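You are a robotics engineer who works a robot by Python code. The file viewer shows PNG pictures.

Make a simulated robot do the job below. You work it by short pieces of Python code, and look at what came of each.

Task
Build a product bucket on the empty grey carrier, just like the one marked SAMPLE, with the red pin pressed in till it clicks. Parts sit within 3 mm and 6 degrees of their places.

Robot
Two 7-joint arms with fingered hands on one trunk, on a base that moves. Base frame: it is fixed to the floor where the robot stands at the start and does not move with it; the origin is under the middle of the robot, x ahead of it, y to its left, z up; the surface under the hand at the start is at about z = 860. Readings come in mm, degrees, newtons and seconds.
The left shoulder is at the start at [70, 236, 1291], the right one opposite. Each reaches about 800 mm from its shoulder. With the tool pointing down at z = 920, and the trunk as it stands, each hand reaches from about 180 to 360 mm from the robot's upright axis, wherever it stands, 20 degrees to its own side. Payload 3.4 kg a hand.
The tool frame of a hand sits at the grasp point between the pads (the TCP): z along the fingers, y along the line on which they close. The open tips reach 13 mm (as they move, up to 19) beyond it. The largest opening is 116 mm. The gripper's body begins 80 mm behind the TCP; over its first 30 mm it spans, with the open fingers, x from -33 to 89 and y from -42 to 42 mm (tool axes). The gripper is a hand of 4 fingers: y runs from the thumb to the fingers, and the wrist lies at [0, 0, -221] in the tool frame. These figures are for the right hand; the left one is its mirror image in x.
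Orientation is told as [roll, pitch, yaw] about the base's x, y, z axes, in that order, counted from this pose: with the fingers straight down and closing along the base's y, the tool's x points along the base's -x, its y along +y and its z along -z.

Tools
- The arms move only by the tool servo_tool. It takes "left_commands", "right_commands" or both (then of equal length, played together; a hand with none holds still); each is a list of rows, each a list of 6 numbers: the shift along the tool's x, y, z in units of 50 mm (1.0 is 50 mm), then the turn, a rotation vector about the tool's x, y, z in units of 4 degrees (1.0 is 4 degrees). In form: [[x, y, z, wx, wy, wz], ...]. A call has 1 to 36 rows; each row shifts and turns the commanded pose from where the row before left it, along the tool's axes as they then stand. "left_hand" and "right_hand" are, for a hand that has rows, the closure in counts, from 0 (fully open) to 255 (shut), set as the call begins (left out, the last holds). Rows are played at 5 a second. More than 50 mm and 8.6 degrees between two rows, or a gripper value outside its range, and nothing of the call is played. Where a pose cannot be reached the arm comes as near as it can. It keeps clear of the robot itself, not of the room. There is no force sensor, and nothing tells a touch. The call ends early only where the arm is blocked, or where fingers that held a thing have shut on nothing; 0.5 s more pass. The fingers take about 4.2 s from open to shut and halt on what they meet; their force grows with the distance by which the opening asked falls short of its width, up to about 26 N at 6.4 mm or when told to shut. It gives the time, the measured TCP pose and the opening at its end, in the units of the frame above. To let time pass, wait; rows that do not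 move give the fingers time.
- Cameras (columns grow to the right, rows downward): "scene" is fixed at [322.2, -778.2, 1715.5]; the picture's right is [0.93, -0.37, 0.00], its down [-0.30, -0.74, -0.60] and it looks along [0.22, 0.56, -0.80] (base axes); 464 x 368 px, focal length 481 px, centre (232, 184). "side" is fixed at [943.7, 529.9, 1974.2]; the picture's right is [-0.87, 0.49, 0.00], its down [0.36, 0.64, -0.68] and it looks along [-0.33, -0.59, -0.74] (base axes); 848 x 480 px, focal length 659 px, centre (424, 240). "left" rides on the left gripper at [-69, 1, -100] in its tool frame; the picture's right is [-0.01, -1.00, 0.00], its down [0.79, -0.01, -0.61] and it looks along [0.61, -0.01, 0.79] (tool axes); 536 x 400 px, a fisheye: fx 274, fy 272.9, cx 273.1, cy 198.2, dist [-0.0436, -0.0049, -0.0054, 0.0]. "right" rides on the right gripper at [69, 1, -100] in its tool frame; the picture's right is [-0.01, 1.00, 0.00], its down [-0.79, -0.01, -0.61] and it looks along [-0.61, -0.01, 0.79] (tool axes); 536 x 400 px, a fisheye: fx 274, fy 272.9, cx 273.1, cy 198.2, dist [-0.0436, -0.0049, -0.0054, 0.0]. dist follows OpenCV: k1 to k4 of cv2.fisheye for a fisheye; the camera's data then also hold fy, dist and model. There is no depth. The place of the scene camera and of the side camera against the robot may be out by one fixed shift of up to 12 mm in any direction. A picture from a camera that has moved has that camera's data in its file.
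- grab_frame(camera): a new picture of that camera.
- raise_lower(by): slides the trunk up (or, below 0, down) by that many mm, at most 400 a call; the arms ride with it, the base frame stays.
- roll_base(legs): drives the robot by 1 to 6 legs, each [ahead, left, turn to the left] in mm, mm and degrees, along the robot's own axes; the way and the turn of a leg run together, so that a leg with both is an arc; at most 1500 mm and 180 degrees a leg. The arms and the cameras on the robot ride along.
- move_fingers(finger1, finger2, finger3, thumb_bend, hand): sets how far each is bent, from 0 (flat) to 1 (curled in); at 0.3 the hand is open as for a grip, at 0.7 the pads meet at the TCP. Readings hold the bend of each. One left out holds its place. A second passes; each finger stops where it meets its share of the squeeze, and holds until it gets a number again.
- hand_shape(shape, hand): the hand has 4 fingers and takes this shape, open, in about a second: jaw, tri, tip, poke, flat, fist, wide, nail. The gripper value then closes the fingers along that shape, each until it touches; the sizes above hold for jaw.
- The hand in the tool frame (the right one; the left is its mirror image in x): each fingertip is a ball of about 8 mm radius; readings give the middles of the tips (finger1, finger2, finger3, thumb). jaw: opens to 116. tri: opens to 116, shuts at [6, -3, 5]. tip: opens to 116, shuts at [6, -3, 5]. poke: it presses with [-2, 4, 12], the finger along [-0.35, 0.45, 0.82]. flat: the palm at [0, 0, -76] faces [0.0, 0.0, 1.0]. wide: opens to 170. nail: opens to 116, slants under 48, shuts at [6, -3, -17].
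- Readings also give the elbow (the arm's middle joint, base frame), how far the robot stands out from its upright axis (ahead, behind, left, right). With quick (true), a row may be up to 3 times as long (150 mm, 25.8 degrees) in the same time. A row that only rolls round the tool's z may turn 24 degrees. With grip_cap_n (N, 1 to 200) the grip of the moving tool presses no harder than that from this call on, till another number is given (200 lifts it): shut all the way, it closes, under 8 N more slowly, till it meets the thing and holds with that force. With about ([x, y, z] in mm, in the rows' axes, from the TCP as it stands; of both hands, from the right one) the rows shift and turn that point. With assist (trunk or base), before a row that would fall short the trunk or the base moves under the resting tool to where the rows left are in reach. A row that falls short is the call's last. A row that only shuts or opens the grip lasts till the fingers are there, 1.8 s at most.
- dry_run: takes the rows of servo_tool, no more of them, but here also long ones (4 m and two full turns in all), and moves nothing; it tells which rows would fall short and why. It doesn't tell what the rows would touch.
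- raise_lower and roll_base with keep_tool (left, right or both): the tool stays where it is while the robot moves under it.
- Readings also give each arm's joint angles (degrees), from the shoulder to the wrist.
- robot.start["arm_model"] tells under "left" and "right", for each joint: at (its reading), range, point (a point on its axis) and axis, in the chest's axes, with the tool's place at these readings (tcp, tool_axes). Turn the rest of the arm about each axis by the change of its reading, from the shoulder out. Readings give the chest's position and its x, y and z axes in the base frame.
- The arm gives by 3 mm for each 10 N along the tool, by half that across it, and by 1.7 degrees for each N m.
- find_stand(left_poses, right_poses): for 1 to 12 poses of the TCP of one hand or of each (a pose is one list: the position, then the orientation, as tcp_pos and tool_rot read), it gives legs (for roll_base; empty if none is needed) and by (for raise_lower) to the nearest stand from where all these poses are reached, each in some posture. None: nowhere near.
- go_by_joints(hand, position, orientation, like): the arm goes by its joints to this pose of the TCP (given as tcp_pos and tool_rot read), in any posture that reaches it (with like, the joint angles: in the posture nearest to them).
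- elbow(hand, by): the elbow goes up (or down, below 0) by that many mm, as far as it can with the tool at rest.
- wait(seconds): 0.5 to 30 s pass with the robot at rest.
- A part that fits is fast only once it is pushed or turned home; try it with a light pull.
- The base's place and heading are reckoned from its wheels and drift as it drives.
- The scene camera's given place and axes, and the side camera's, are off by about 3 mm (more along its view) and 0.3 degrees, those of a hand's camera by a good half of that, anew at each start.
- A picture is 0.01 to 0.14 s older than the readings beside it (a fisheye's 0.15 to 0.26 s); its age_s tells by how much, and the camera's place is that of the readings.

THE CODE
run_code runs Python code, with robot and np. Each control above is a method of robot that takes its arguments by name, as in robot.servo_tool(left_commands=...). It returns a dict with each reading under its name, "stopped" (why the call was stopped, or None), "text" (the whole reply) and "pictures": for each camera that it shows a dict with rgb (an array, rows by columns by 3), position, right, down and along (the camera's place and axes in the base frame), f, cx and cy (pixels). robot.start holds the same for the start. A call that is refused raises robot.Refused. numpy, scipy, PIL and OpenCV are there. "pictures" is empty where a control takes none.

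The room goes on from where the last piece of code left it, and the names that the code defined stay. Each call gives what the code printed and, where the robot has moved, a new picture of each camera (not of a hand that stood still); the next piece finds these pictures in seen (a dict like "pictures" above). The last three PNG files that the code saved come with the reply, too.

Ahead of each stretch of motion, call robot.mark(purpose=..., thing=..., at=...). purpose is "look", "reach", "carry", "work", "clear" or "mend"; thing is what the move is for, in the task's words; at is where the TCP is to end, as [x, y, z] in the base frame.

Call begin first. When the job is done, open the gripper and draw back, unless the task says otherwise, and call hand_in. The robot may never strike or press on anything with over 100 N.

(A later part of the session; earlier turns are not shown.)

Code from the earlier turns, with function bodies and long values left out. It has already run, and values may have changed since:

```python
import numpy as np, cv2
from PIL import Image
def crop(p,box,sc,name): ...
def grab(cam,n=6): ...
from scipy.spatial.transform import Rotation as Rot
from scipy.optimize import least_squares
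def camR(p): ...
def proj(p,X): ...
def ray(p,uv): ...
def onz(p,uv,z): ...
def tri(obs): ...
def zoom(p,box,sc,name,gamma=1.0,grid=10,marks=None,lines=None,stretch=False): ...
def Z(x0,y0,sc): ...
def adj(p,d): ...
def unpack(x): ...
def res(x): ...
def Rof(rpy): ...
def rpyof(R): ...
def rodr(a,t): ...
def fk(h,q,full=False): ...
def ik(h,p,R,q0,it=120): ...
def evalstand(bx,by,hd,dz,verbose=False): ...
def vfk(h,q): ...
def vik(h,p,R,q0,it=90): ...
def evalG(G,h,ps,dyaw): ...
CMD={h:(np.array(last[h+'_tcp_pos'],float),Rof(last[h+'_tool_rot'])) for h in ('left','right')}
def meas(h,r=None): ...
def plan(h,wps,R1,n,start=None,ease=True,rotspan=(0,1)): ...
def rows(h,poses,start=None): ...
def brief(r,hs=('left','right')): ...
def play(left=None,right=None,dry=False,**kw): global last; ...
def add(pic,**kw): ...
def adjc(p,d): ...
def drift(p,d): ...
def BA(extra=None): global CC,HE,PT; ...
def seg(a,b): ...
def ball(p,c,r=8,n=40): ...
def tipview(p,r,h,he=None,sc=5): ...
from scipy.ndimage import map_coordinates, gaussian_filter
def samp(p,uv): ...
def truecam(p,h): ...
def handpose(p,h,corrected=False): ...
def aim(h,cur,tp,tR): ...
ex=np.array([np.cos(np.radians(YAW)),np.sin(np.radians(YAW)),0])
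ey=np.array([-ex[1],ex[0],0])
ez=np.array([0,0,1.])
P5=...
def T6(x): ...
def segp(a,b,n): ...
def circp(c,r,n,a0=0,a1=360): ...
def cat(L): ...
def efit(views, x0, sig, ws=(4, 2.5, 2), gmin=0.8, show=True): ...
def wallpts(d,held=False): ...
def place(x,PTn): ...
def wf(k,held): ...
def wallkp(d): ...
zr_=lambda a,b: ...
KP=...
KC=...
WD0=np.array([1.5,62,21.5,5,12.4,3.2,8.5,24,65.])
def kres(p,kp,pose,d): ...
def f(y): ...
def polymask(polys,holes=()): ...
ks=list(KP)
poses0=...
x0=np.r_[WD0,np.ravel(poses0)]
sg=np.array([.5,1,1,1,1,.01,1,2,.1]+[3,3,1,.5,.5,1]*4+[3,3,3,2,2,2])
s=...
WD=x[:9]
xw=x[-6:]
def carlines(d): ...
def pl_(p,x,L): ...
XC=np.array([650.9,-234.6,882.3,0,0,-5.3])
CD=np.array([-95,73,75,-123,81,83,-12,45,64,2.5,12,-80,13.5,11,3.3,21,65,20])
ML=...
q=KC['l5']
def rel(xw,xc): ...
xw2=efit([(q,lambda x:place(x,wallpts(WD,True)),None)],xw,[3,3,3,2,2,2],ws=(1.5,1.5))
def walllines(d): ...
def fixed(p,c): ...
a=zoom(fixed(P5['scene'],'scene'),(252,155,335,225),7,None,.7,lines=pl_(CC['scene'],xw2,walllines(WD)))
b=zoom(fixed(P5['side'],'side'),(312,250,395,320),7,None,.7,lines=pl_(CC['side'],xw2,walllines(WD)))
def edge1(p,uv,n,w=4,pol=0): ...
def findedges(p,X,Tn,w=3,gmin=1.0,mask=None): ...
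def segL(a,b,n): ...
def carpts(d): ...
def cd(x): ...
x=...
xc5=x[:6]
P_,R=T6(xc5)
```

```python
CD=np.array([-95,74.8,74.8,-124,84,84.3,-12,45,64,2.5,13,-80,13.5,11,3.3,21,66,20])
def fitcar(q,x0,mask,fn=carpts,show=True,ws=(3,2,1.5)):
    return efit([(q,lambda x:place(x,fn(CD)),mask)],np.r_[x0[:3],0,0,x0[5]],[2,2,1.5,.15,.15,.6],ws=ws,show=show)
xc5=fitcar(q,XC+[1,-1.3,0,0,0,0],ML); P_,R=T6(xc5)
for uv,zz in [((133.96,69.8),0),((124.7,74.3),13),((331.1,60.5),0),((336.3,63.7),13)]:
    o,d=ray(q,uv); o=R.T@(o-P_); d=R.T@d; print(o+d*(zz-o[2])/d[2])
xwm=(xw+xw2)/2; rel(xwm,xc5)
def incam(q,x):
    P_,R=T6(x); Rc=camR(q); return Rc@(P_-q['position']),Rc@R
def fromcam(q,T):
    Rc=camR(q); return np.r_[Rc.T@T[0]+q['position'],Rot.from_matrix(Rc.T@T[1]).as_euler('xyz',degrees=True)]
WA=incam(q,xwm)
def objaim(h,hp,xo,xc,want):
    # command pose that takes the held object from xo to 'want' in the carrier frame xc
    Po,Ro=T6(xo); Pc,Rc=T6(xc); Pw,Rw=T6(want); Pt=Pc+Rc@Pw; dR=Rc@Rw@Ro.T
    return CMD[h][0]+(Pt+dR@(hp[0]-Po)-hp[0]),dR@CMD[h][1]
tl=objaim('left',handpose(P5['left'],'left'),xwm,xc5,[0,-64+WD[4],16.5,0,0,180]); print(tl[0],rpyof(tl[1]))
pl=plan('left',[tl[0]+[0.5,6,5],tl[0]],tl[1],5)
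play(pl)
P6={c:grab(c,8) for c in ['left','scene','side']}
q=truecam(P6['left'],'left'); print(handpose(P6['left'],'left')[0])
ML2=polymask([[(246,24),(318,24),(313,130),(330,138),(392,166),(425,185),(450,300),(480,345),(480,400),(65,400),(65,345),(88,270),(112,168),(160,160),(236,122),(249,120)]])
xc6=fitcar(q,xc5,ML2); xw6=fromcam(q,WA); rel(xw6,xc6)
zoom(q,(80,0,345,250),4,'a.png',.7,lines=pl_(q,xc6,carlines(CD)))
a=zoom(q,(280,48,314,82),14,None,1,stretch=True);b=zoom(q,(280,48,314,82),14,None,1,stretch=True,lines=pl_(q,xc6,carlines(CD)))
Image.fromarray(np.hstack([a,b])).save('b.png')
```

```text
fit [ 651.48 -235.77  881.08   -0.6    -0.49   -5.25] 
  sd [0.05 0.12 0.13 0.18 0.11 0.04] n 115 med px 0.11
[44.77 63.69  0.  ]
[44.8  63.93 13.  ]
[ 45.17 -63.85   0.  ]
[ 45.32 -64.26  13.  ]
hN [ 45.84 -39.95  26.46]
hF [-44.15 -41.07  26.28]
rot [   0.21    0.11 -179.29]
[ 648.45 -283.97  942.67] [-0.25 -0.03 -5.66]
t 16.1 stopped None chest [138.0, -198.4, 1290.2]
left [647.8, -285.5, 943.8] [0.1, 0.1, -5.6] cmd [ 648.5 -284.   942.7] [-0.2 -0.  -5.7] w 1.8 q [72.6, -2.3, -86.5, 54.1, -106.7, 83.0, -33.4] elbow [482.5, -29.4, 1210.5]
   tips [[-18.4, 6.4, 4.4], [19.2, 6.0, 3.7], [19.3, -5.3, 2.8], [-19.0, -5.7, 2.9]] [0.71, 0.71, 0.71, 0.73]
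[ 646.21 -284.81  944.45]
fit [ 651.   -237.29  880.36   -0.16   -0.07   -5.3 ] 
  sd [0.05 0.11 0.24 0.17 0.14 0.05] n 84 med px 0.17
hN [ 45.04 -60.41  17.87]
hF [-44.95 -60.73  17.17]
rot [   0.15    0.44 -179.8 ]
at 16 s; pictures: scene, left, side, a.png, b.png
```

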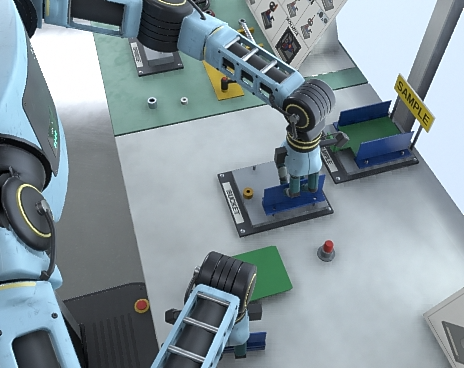

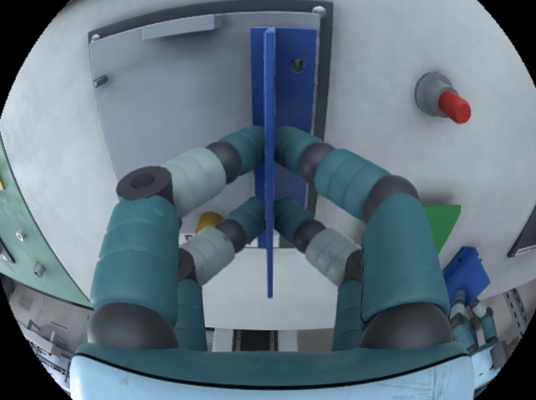

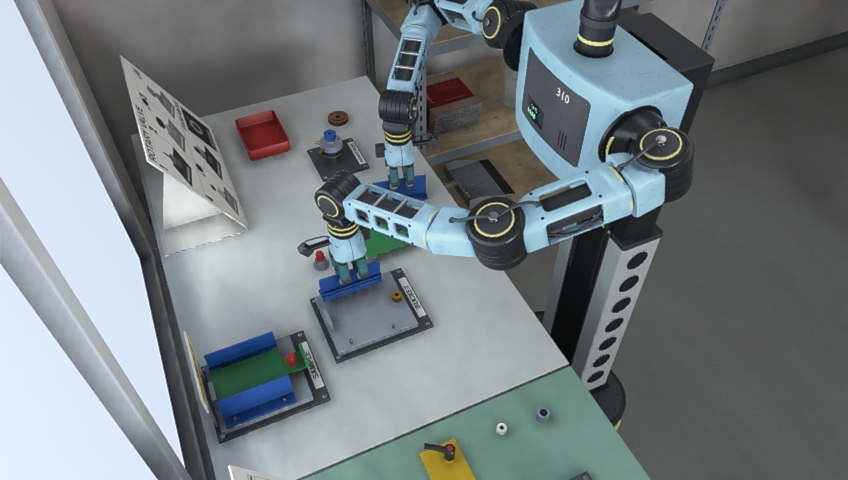

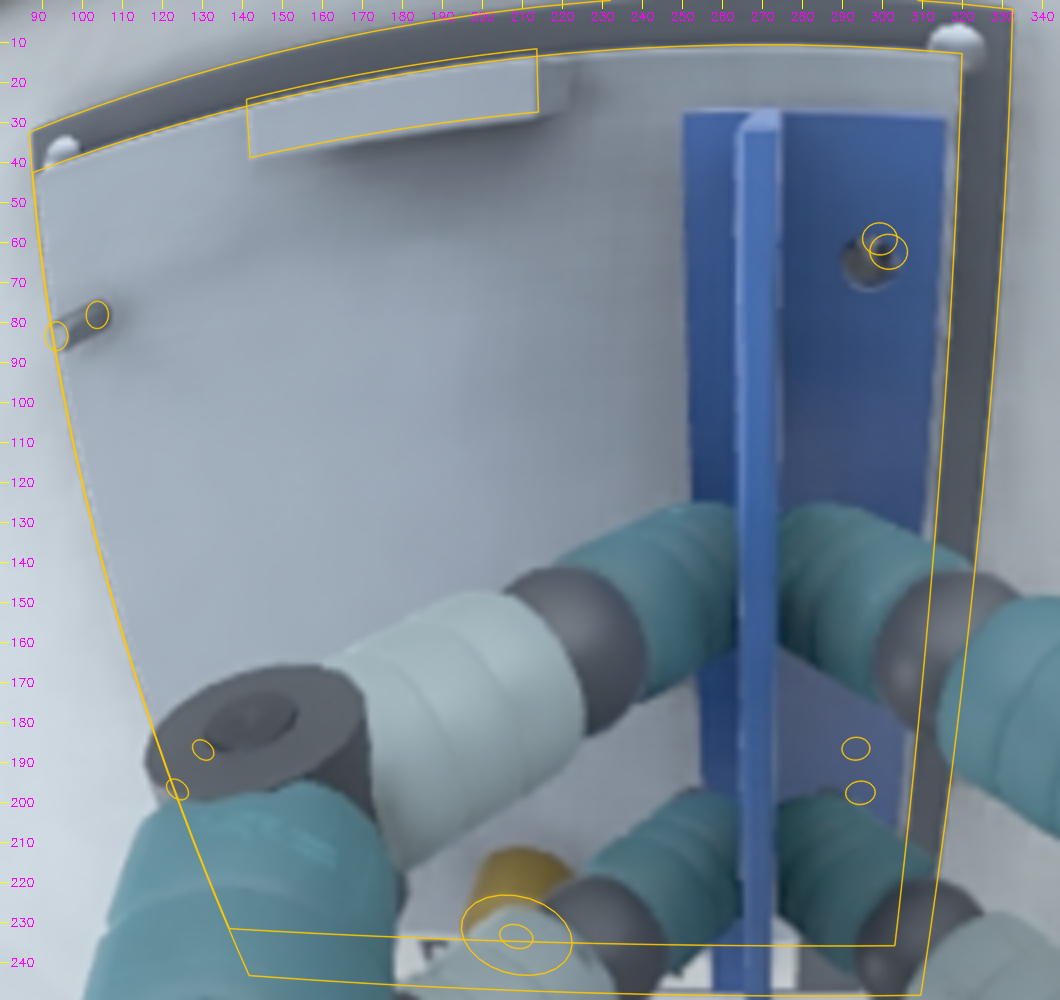

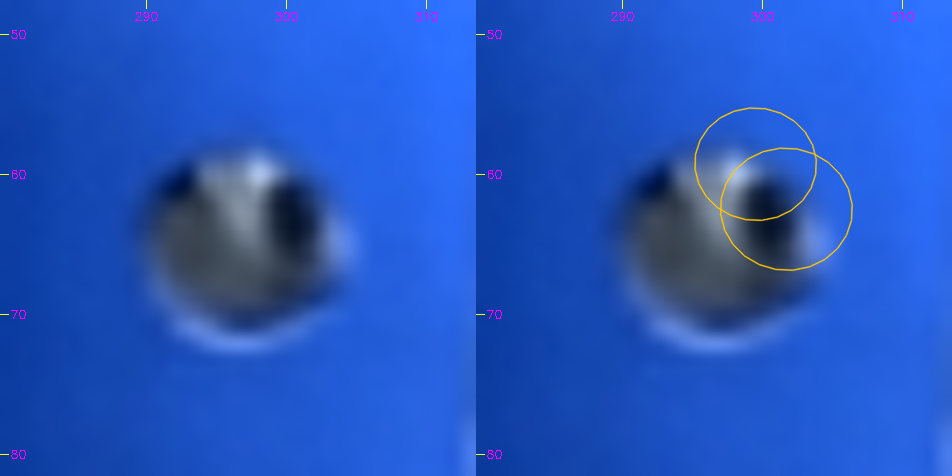

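```python
def fitwall(q,T,show=False):
    x0=fromcam(q,T)
    return efit([(q,lambda x:place(x,wallpts(WD,True)),None)],x0,[.5,.5,.5,.5,.5,.5],ws=(1.5,1.5),show=show)
def objaim2(h,hp,xo,xc,want):
    # shift and yaw only
    Po,Ro=T6(xo); Pc,Rc=T6(xc); Pt=Pc+Rc@np.array(want[:3],float); dy=(xc[5]+want[3]-xo[5]+180)%360-180
    dR=Rot.from_euler('z',dy,degrees=True).as_matrix(); d=Pt+dR@(hp[0]-Po)-hp[0]; print('delta',d,round(dy,2))
    return CMD[h][0]+d,dR@CMD[h][1]
xw6=fitwall(q,WA,True); rel(xw6,xc6)
tl=objaim2('left',handpose(P6['left'],'left'),xw6,xc6,[0.1,-64+WD[4],15,180])
play(plan('left',[tl[0]],tl[1],2))
def checkA(xc0):
    global q,xcN,xwN,PN
    PN=grab('left',8); q=truecam(PN,'left'); print(handpose(PN,'left')[0],rpyof(handpose(PN,'left')[1]))
    xcN=fitcar(q,xc0,ML2); xwN=fitwall(q,WA); rel(xwN,xcN); print('slip',xwN-fromcam(q,WA))
    a=zoom(q,(280,48,314,82),14,None,1,stretch=True);b=zoom(q,(280,48,314,82),14,None,1,stretch=True,lines=pl_(q,xcN,carlines(CD)))
    Image.fromarray(np.hstack([a,b])).save('b.png')
checkA(xc6)
```

```text
fit [ 646.51 -285.03  897.86    0.36    0.43  174.79] 
  sd [0.09 0.05 0.16 0.09 0.19 0.05] n 80 med px 0.16
hN [ 44.97 -60.62  17.69]
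hF [-45.03 -60.75  17.13]
rot [   0.2     0.36 -179.92]
delta [-0.16 -3.32 -2.36] -0.09
t 16.8 stopped None chest [138.0, -198.4, 1290.2]
left [649.0, -287.3, 940.5] [0.1, 0.1, -5.5] cmd [ 648.3 -287.3  940.3] [-0.2 -0.  -5.7] w 1.8 q [72.4, -3.1, -86.7, 52.9, -106.7, 82.7, -33.7] elbow [479.6, -35.6, 1209.1]
   tips [[-18.4, 6.4, 4.4], [19.2, 6.0, 3.7], [19.3, -5.3, 2.8], [-19.0, -5.7, 2.9]] [0.71, 0.71, 0.71, 0.73]
[ 646.23 -288.76  942.93] [ 0.06 -0.02 -5.54]
fit [ 651.11 -237.42  880.93   -0.02   -0.1    -5.21] 
  sd [0.05 0.11 0.21 0.15 0.16 0.05] n 63 med px 0.12
hN [ 45.32 -64.45  16.47]
hF [-44.67 -64.54  15.12]
rot [   0.38    0.86 -179.94]
slip [ 0.08 -0.21  0.18  0.11  0.44 -0.13]
at 17 s; pictures: scene, side, b.png
```

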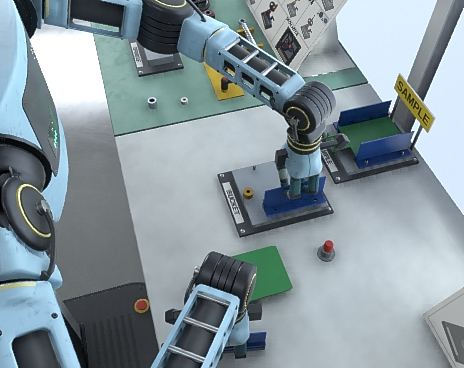

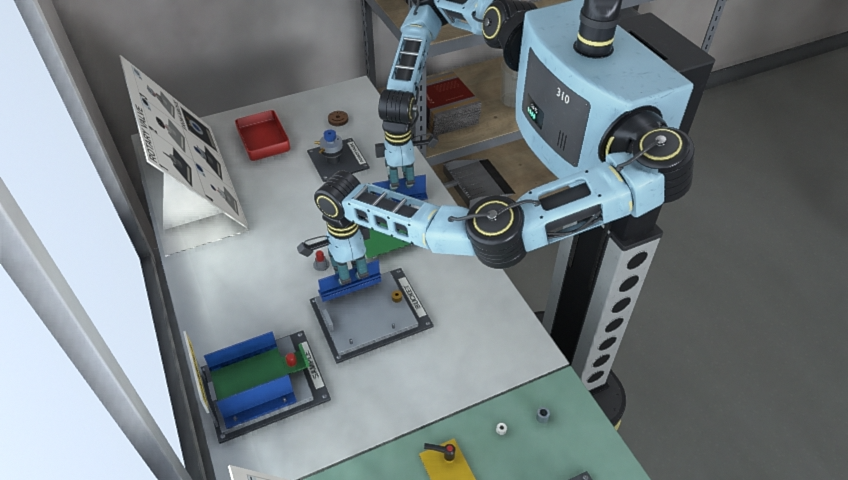

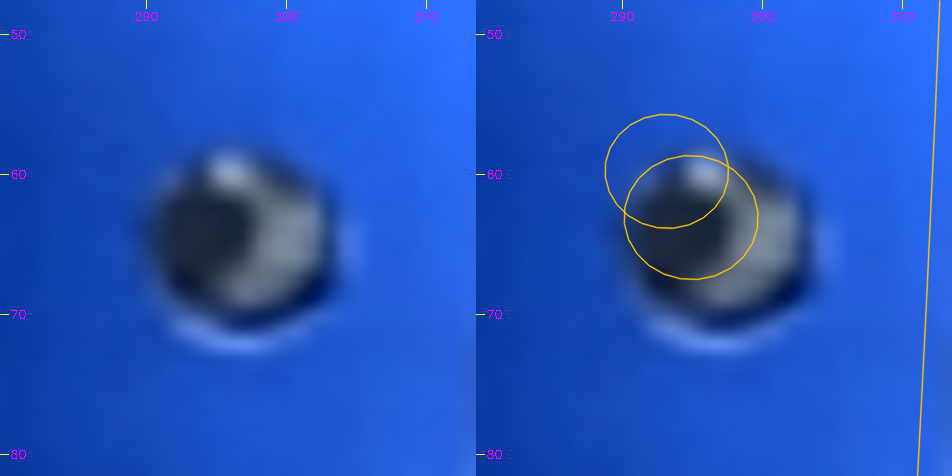

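```python
p0=CMD['left'][0]; d=-.6*ex+.6*ey
play(plan('left',[p0+d-2*ez,p0+d-16*ez],None,7))
checkA(xcN)
```

```text
t 18.4 stopped None chest [135.4, -196.2, 1289.6]
left [649.4, -287.5, 928.7] [0.0, -0.2, -5.7] cmd [ 647.8 -286.6  924.3] [-0.2 -0.  -5.7] w 1.7 q [71.3, -4.2, -87.3, 50.3, -107.2, 81.1, -34.8] elbow [477.6, -38.1, 1202.4]
   tips [[-19.0, 5.9, 2.9], [19.2, 6.0, 3.7], [19.3, -5.3, 2.8], [-19.0, -5.7, 2.9]] [0.71, 0.71, 0.71, 0.73]
[ 646.77 -286.78  929.79] [ 0.03 -0.22 -5.61]
fit [ 651.25 -238.02  884.69   -0.09   -0.02   -5.25] 
  sd [0.04 0.17 0.22 0.19 0.12 0.05] n 51 med px 0.16
hN [ 45.12 -61.    -1.65]
hF [-44.88 -60.93  -1.7 ]
rot [ -0.64   0.03 179.96]
slip [-0.33  0.79 -0.08 -0.87 -0.68 -0.21]
at 18 s; pictures: scene, left, side, b.png
```

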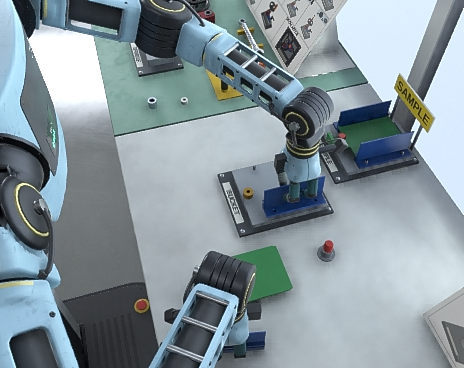

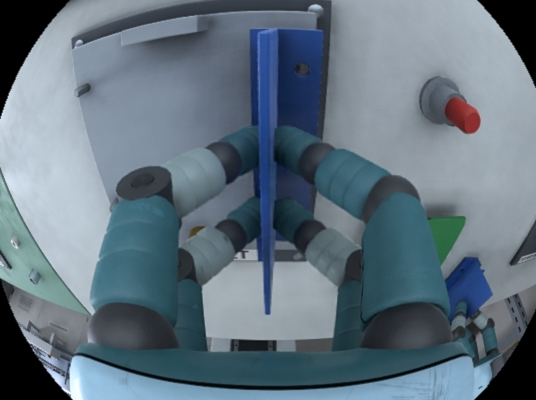

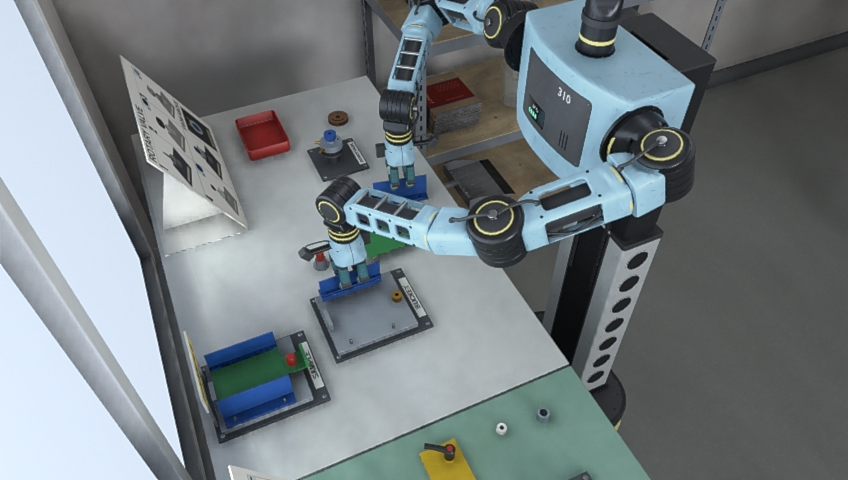

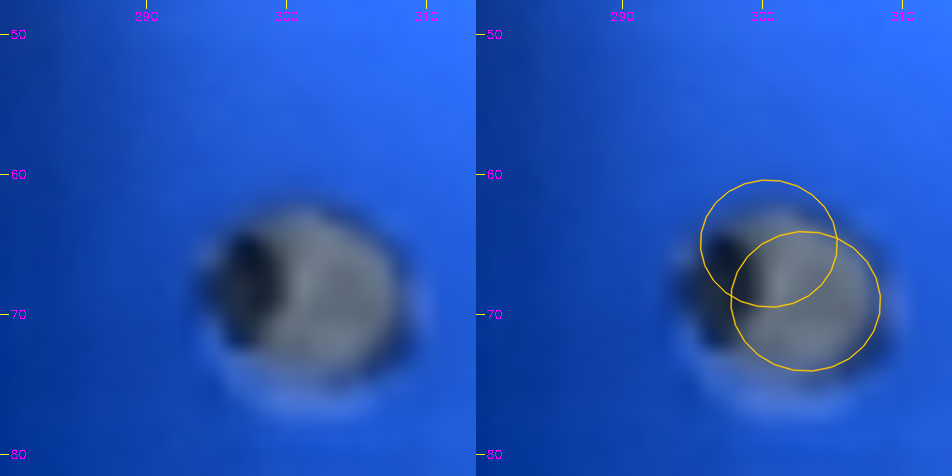

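```python
P7={c:grab(c,8) for c in ['left','scene','side']}
q=truecam(P7['left'],'left')
a=zoom(q,(240,0,340,100),7,None,.6); b=zoom(q,(240,220,310,320),7,None,.6)
Image.fromarray(np.hstack([a,b])).save('a.png')
zoom(q,(60,0,345,270),4,'b.png',.7,lines=pl_(q,xc6,carlines(CD)))
a=zoom(fixed(P7['scene'],'scene'),(252,160,335,230),7,None,.6)
b=zoom(fixed(P7['side'],'side'),(307,250,390,320),7,None,.6)
Image.fromarray(np.hstack([a,b])).save('c.png')
```

```text
at 18 s; pictures: a.png, b.png, c.png
```

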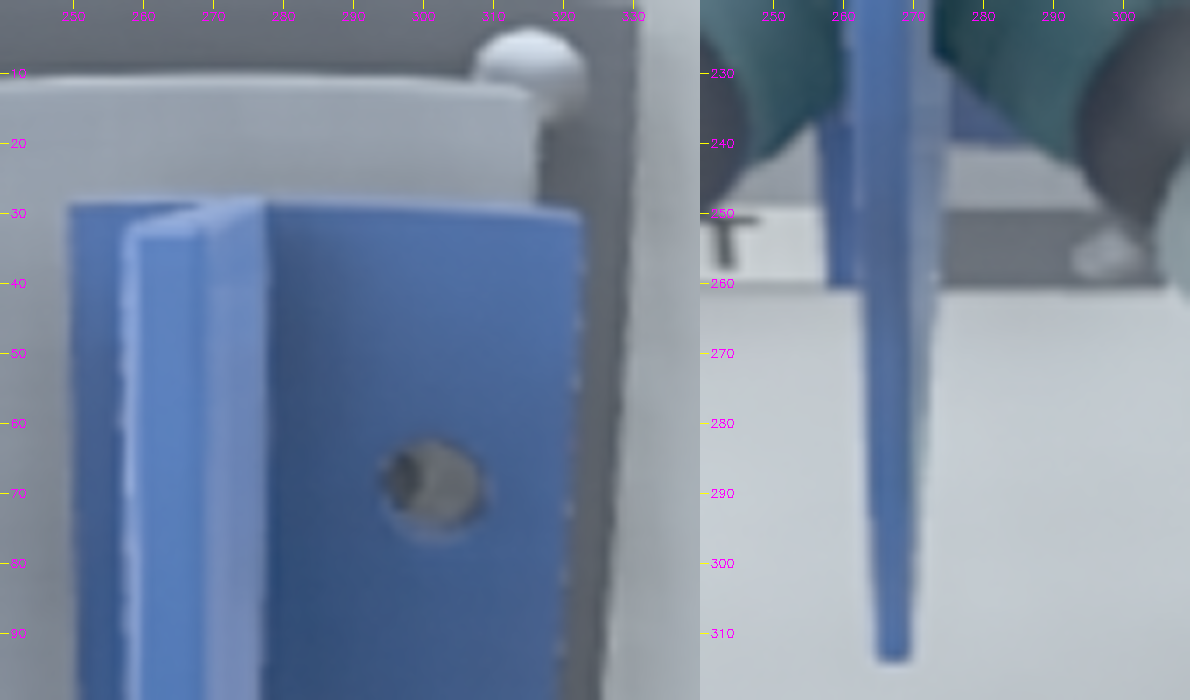

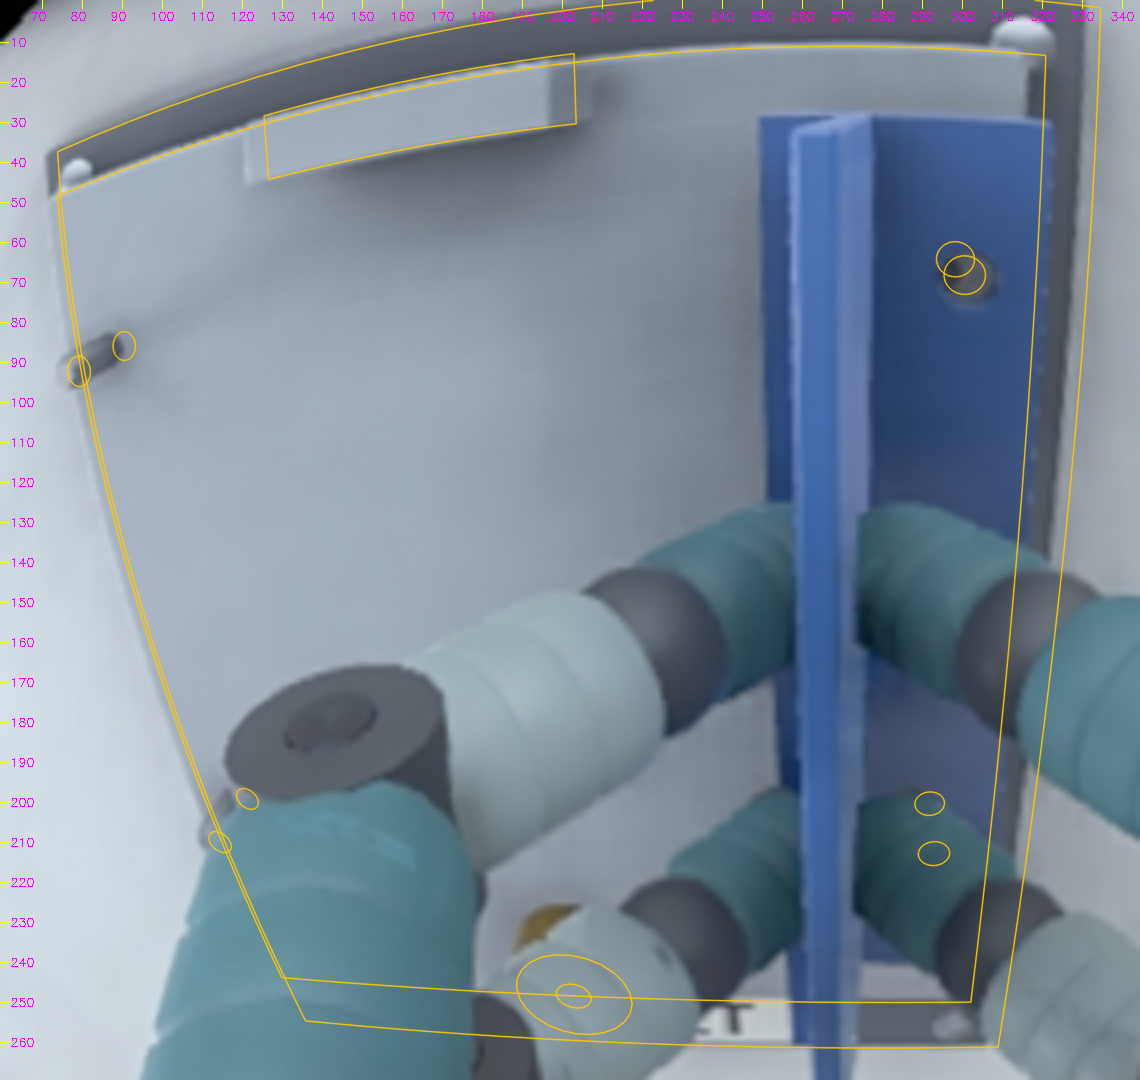

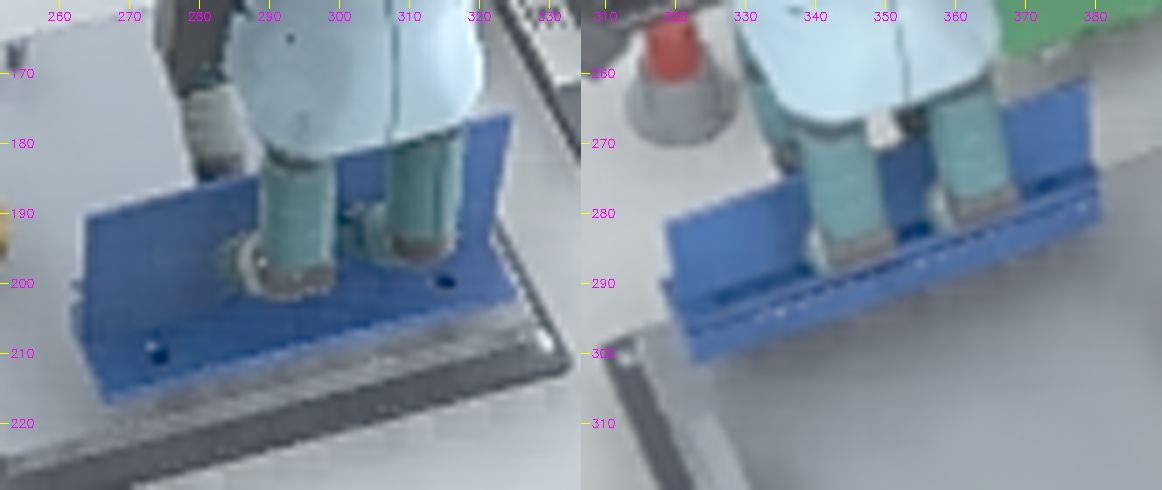

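```python
za=Z(240,0,7); zb=lambda a,b:Z(240,220,7)(a-700,b)
kp=dict(hN=za(434,487),fN=za(583,212),rN=za(68,203),tNa=za(134,233),tNb=za(207,232),rF=zb(827,290),tFa=zb(876,663),tFb=zb(912,663))
s=least_squares(lambda y:kres(q,kp,y,WD),xwN+[0,0,10,0,0,0]); print(s.x,np.std(s.fun)); xw7=s.x
ML3=polymask([[(246,24),(324,24),(318,130),(330,138),(392,166),(425,185),(450,300),(480,345),(480,400),(65,400),(65,345),(88,270),(112,168),(160,160),(236,122),(249,120)]],[[(277,244),(295,244),(295,270),(277,270)]])
def carpts(d):
    xf,xr,hw,bxf,bxr,bhw,bz=d[:7]
    return cat([segL([xf+3,-hw,0],[xr-4,-hw,0],70),segL([xr-8,hw,0],[xf+3,hw,0],15),segL([xr,-hw+8,0],[xr,-26,0],10),segL([xr,38,0],[xr,hw-10,0],10),segL([xf,hw-3,0],[xf,-hw+3,0],60),
      segL([bxr-3,-bhw,bz],[bxf+3,-bhw,bz],50),segL([bxf+3,bhw,bz],[bxr-3,bhw,bz],15),segL([bxr,bhw-3,bz],[bxr,-bhw+3,bz],20),segL([bxf,-bhw+3,bz],[bxf,bhw-3,bz],40)])
def carpts2(d):
    xf,xr,hw,bxf,bxr,bhw,bz=d[:7]
    return cat([segL([xf+3,-hw,0],[xr-4,-hw,0],70),segL([xf+3,hw,0],[xr-8,hw,0],25),segL([xr,-hw+8,0],[xr,-26,0],10),segL([xr,38,0],[xr,hw-10,0],10),segL([xf,hw-3,0],[xf,-hw+3,0],60),
      segL([bxr-3,-bhw,bz],[bxf+3,-bhw,bz],50),segL([bxr,bhw-3,bz],[bxr,-bhw+3,bz],20),segL([bxf,-bhw+3,bz],[bxf,bhw-3,bz],40)])
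xc7=fitcar(q,xc6+[0,2.2,0,0,0,0],ML3,carpts2); rel(xw7,xc7)
WA=incam(q,xw7); xw7b=fitwall(q,WA,True); rel(xw7b,xc7)
zoom(q,(60,0,345,270),4,'b.png',.7,lines=pl_(q,xc7,carlines(CD)))
zoom(q,(280,50,320,85),20,'a.png',1,stretch=True,lines=pl_(q,xc7,carlines(CD)))
hp=handpose(P7['left'],'left'); print(hp[0],hp[1].T@(xw7[:3]-hp[0]))
```

```text
[ 647.1  -288.36  894.33    2.68    0.75  174.69] 0.25404729291023276
fit [ 651.81 -235.32  880.23   -0.03   -0.     -5.31] 
  sd [0.05 0.09 0.08 0.11 0.09 0.04] n 79 med px 0.12
hN [ 45.2  -65.92  15.24]
hF [-44.79 -65.92  14.06]
rot [  2.65   0.75 180.  ]
fit [ 646.7  -288.54  894.      3.04    0.33  174.81] 
  sd [0.1  0.06 0.15 0.1  0.17 0.05] n 74 med px 0.21
hN [ 44.86 -66.05  14.65]
hF [-45.14 -66.23  14.14]
rot [   3.      0.33 -179.89]
[ 646.77 -286.78  929.79] [-0.34 -1.56 35.46]
at 18 s; pictures: b.png, a.png
```

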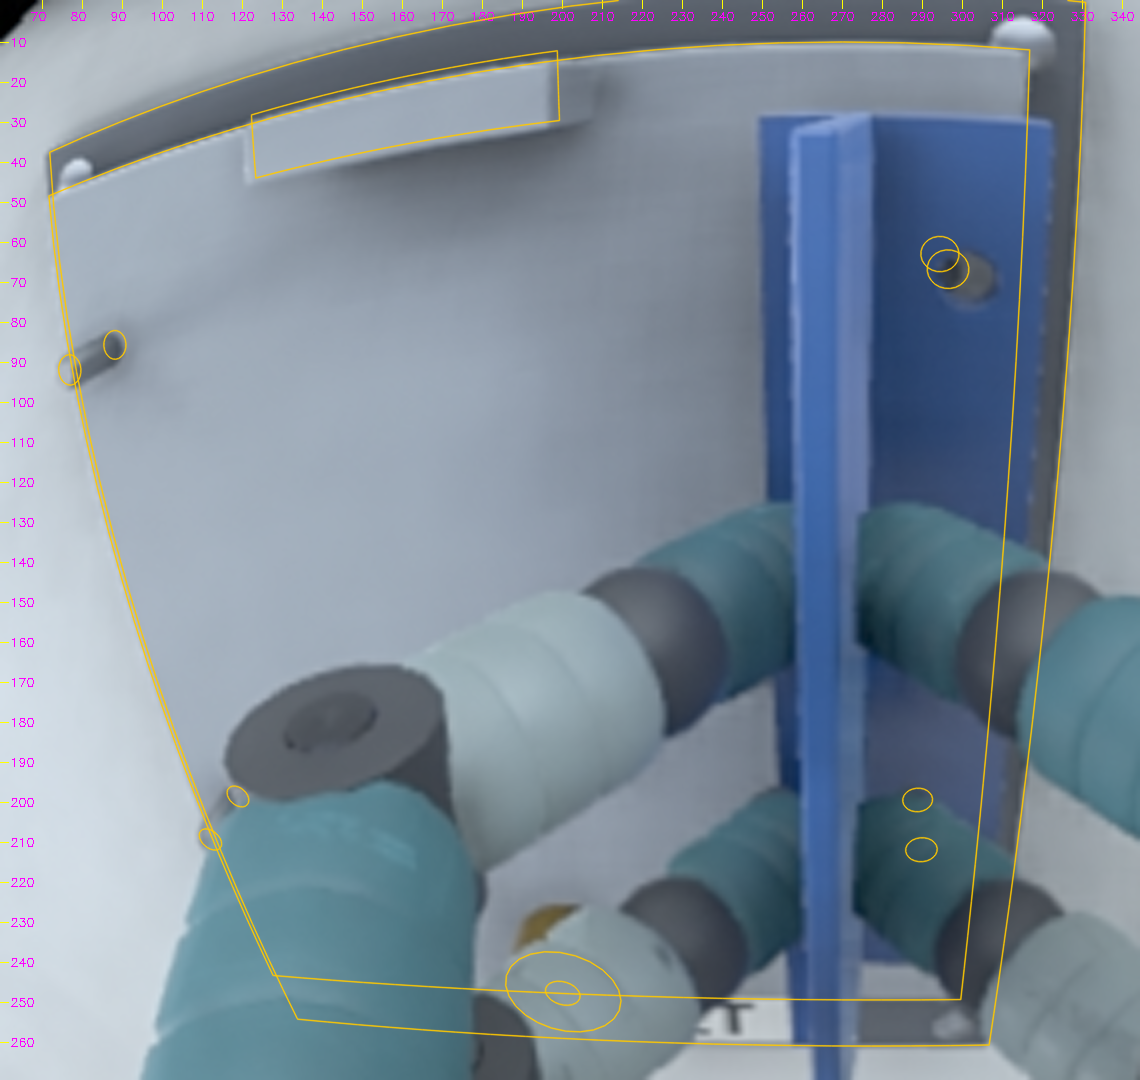

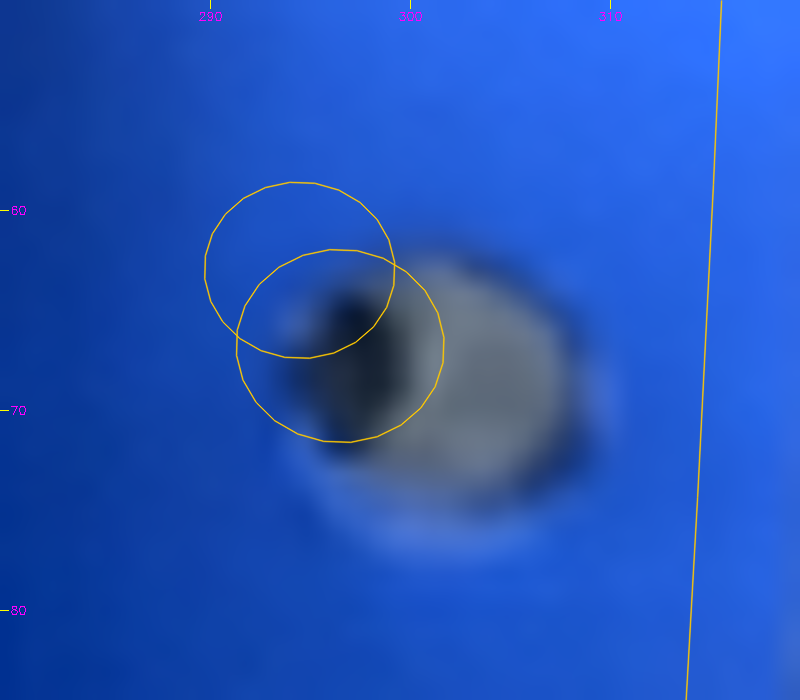

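```python
CD[10]=14; CD[1]=75; 
xw7m=(xw7+xw7b)/2; WA=incam(q,xw7m)
robot.mark(purpose="mend",thing="blue side wall caught on the peg tips",at=[648,-286,919])
tl=objaim('left',hp,xw7m,xc7,[-0.4,-64+WD[4],15.3,0,0.3,180]); print(tl[0]-CMD['left'][0],rpyof(tl[1]))
play(plan('left',[tl[0]+[0,0,2.9]],tl[1],3,rotspan=(.3,1)))
def checkA(xc0):
    global q,xcN,xwN,PN
    PN=grab('left',8); q=truecam(PN,'left'); print(handpose(PN,'left')[0],rpyof(handpose(PN,'left')[1]))
    xcN=fitcar(q,xc0,ML3,carpts2,ws=(5,3,1.5)); xwN=fitwall(q,WA); rel(xwN,xcN); print('slip',xwN-fromcam(q,WA))
    hb=[np.vstack([circp([-45,WD[4],zz],3.3,24)[0]]*2)[:25] for zz in (0,WD[3])]
    a=zoom(q,(284,52,318,86),14,None,1,stretch=True);b=zoom(q,(284,52,318,86),14,None,1,stretch=True,lines=pl_(q,xcN,carlines(CD))[8:9]+pl_(q,xwN,hb[:1]))
    Image.fromarray(np.hstack([a,b])).save('b.png')
    zoom(q,(60,0,345,320),3,'a.png',.7,lines=pl_(q,xcN,carlines(CD)),marks=proj(q,place(xwN,wallpts(WD,True))[0]))
checkA(xc7)
```

```text
[-0.25  0.31  1.44] [ 2.57  0.23 -5.77]
t 20.3 stopped None chest [137.6, -197.8, 1289.2]
left [647.9, -287.3, 928.5] [2.3, -0.1, -5.6] cmd [ 647.5 -286.3  928.6] [ 2.6  0.2 -5.8] w 1.7 q [71.9, -5.8, -88.2, 48.8, -107.5, 82.6, -34.5] elbow [475.3, -48.1, 1204.5]
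   tips [[-19.0, 5.9, 2.9], [19.2, 6.0, 3.7], [19.3, -5.3, 2.8], [-19.0, -5.7, 2.9]] [0.71, 0.71, 0.71, 0.72]
[ 645.87 -287.75  930.61] [ 2.31 -0.05 -5.61]
fit [ 651.21 -235.18  880.83   -0.16   -0.06   -5.3 ] 
  sd [0.05 0.1  0.09 0.13 0.1  0.05] n 78 med px 0.12
hN [ 44.6  -66.43  14.73]
hF [-45.39 -66.24  13.96]
rot [  1.24   0.49 179.88]
slip [-0.15 -0.54  0.11  0.82  0.16 -0.14]
at 20 s; pictures: scene, side, b.png, a.png
```

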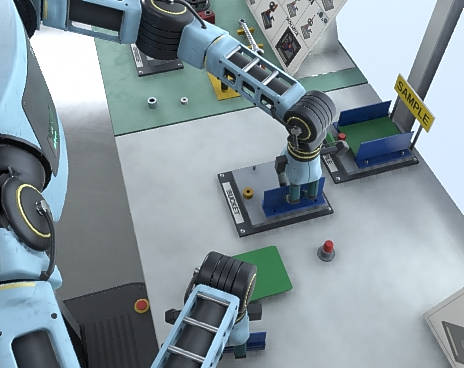

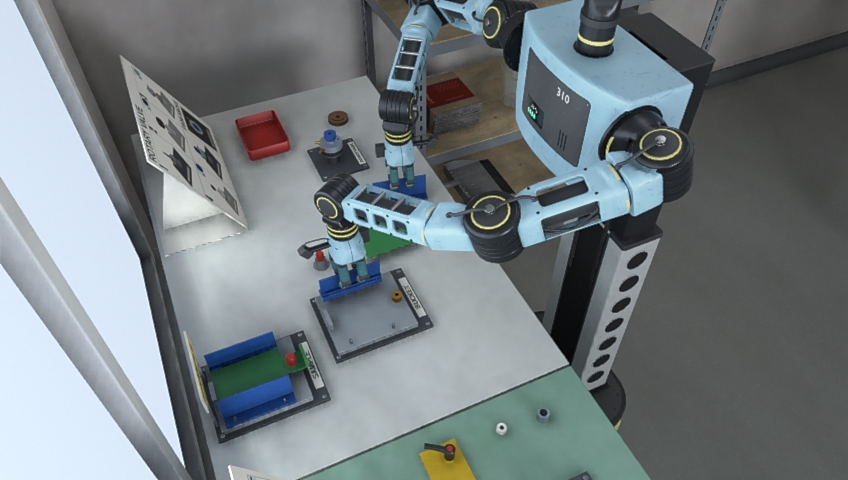

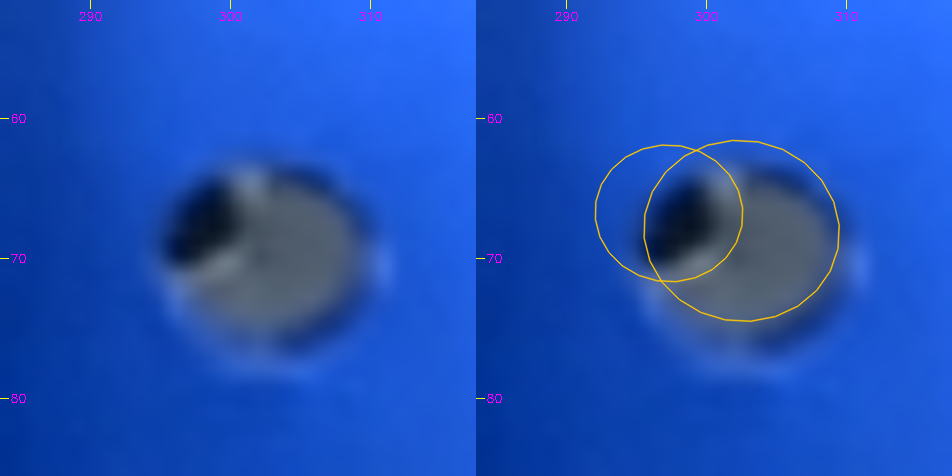

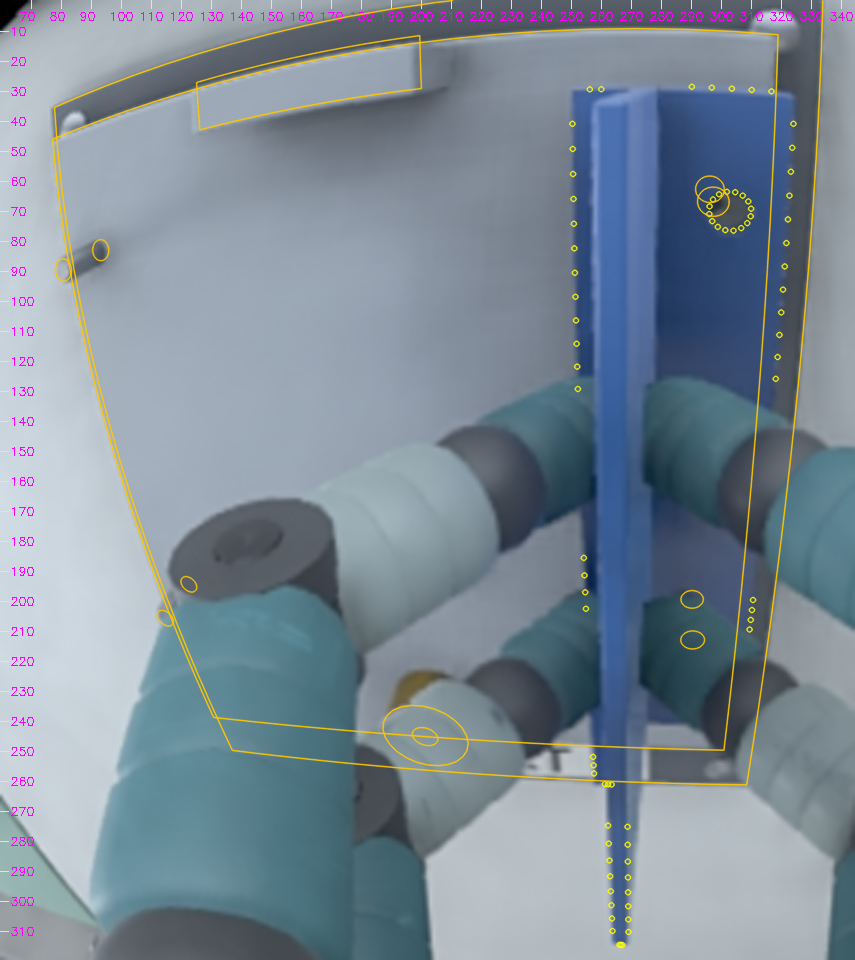

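```python
WA=incam(q,xwN)
p0=CMD['left'][0]
play(plan('left',[p0+1.6*ez+.2*ey,p0+1.6*ez+2.1*ey+.3*ex],None,3))
checkA(xcN)
```

```text
t 21.5 stopped None chest [138.0, -197.7, 1289.2]
left [647.7, -285.9, 928.6] [2.4, 0.1, -5.7] cmd [ 648.  -284.3  930.2] [ 2.6  0.2 -5.8] w 1.7 q [72.0, -5.3, -88.2, 49.6, -107.4, 82.9, -34.3] elbow [473.2, -44.5, 1206.2]
   tips [[-19.0, 5.9, 2.9], [19.2, 6.0, 3.7], [19.3, -5.3, 2.8], [-19.0, -5.7, 2.9]] [0.71, 0.71, 0.71, 0.72]
[ 646.29 -286.12  931.34] [ 2.44  0.13 -5.66]
fit [ 651.68 -236.88  880.98    0.05    0.     -5.33] 
  sd [0.04 0.07 0.09 0.1  0.09 0.04] n 87 med px 0.12
hN [ 44.19 -62.98  16.1 ]
hF [-45.81 -62.97  15.21]
rot [  1.23   0.56 179.99]
slip [ 0.02 -0.08  0.56 -0.07  0.2   0.13]
at 22 s; pictures: scene, side, b.png, a.png
```

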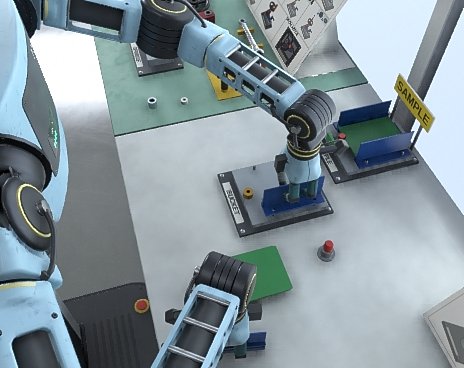

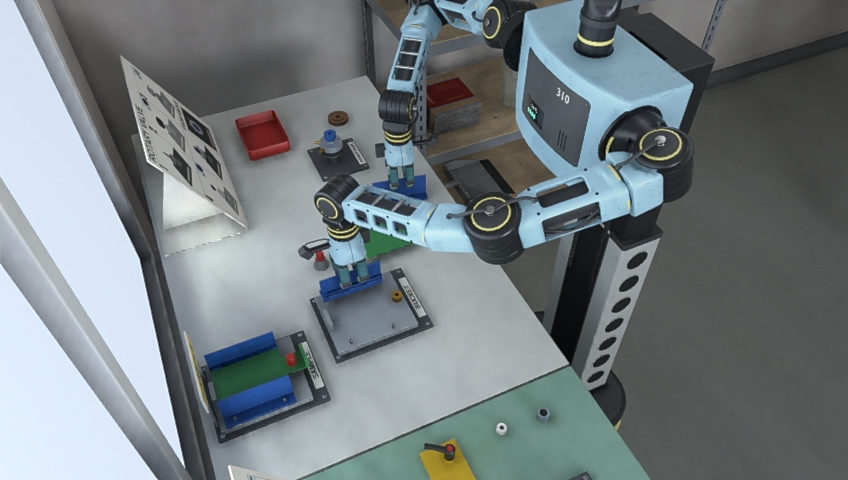

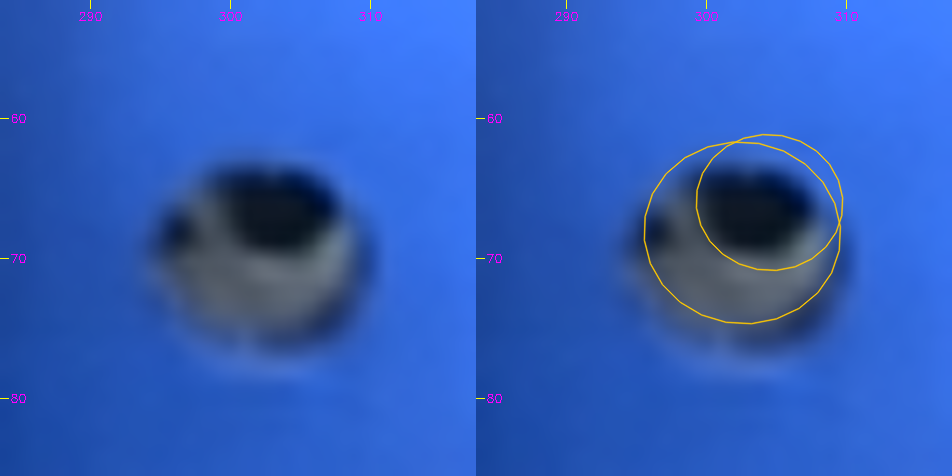

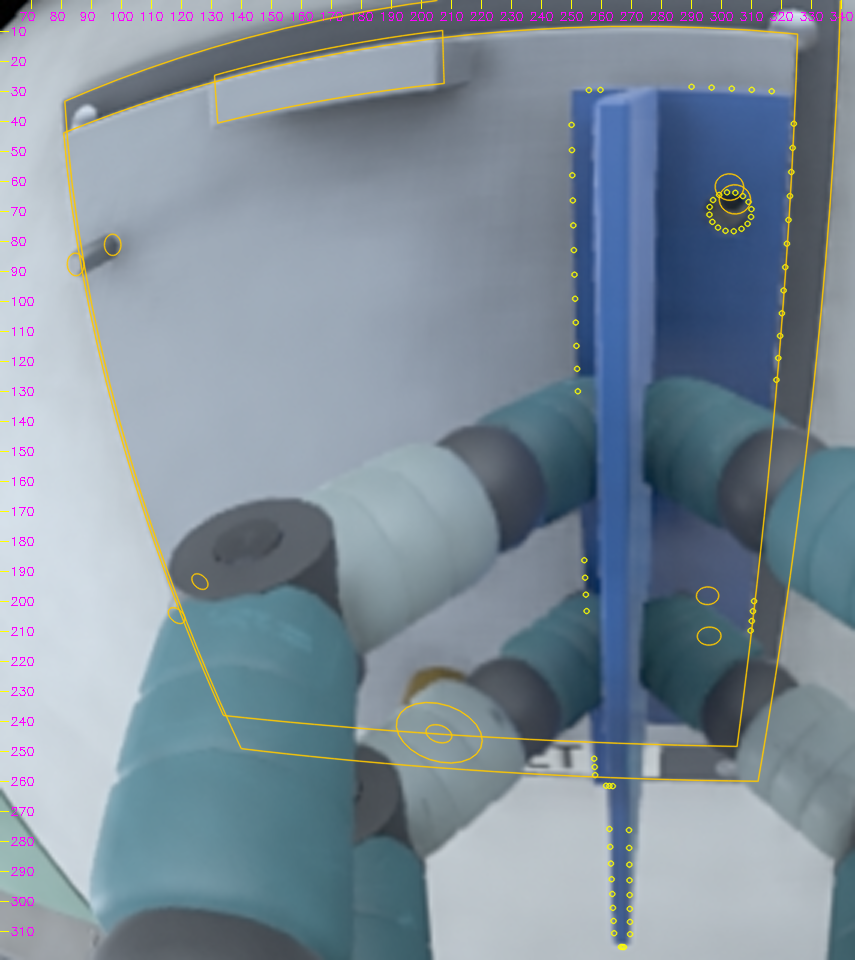

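```python
p0=CMD['left'][0]; d=.7*ex-.7*ey
play(plan('left',[p0+d-.2*ez,p0+d-4.5*ez],None,5))
checkA(xcN)
```

```text
t 23.0 stopped None chest [138.1, -197.7, 1289.2]
left [648.6, -285.1, 924.8] [2.4, 0.1, -5.7] cmd [ 648.6 -285.   925.7] [ 2.6  0.2 -5.8] w 1.5 q [71.5, -5.7, -88.4, 48.6, -107.6, 82.3, -34.6] elbow [473.9, -45.7, 1208.1]
   tips [[-19.0, 5.9, 2.9], [19.2, 6.0, 3.7], [19.3, -5.3, 2.8], [-19.0, -5.7, 2.9]] [0.71, 0.71, 0.71, 0.72]
[ 645.78 -286.59  926.8 ] [ 2.43  0.02 -5.64]
fit [ 650.62 -236.47  880.46   -0.05   -0.19   -5.37] 
  sd [0.06 0.1  0.09 0.12 0.11 0.05] n 77 med px 0.14
hN [ 44.92 -63.62  11.15]
hF [-45.08 -63.66  10.67]
rot [   0.97    0.3  -179.98]
slip [-0.02  0.1  -0.03 -0.26  0.01  0.1 ]
at 23 s; pictures: scene, left, side, b.png, a.png
```

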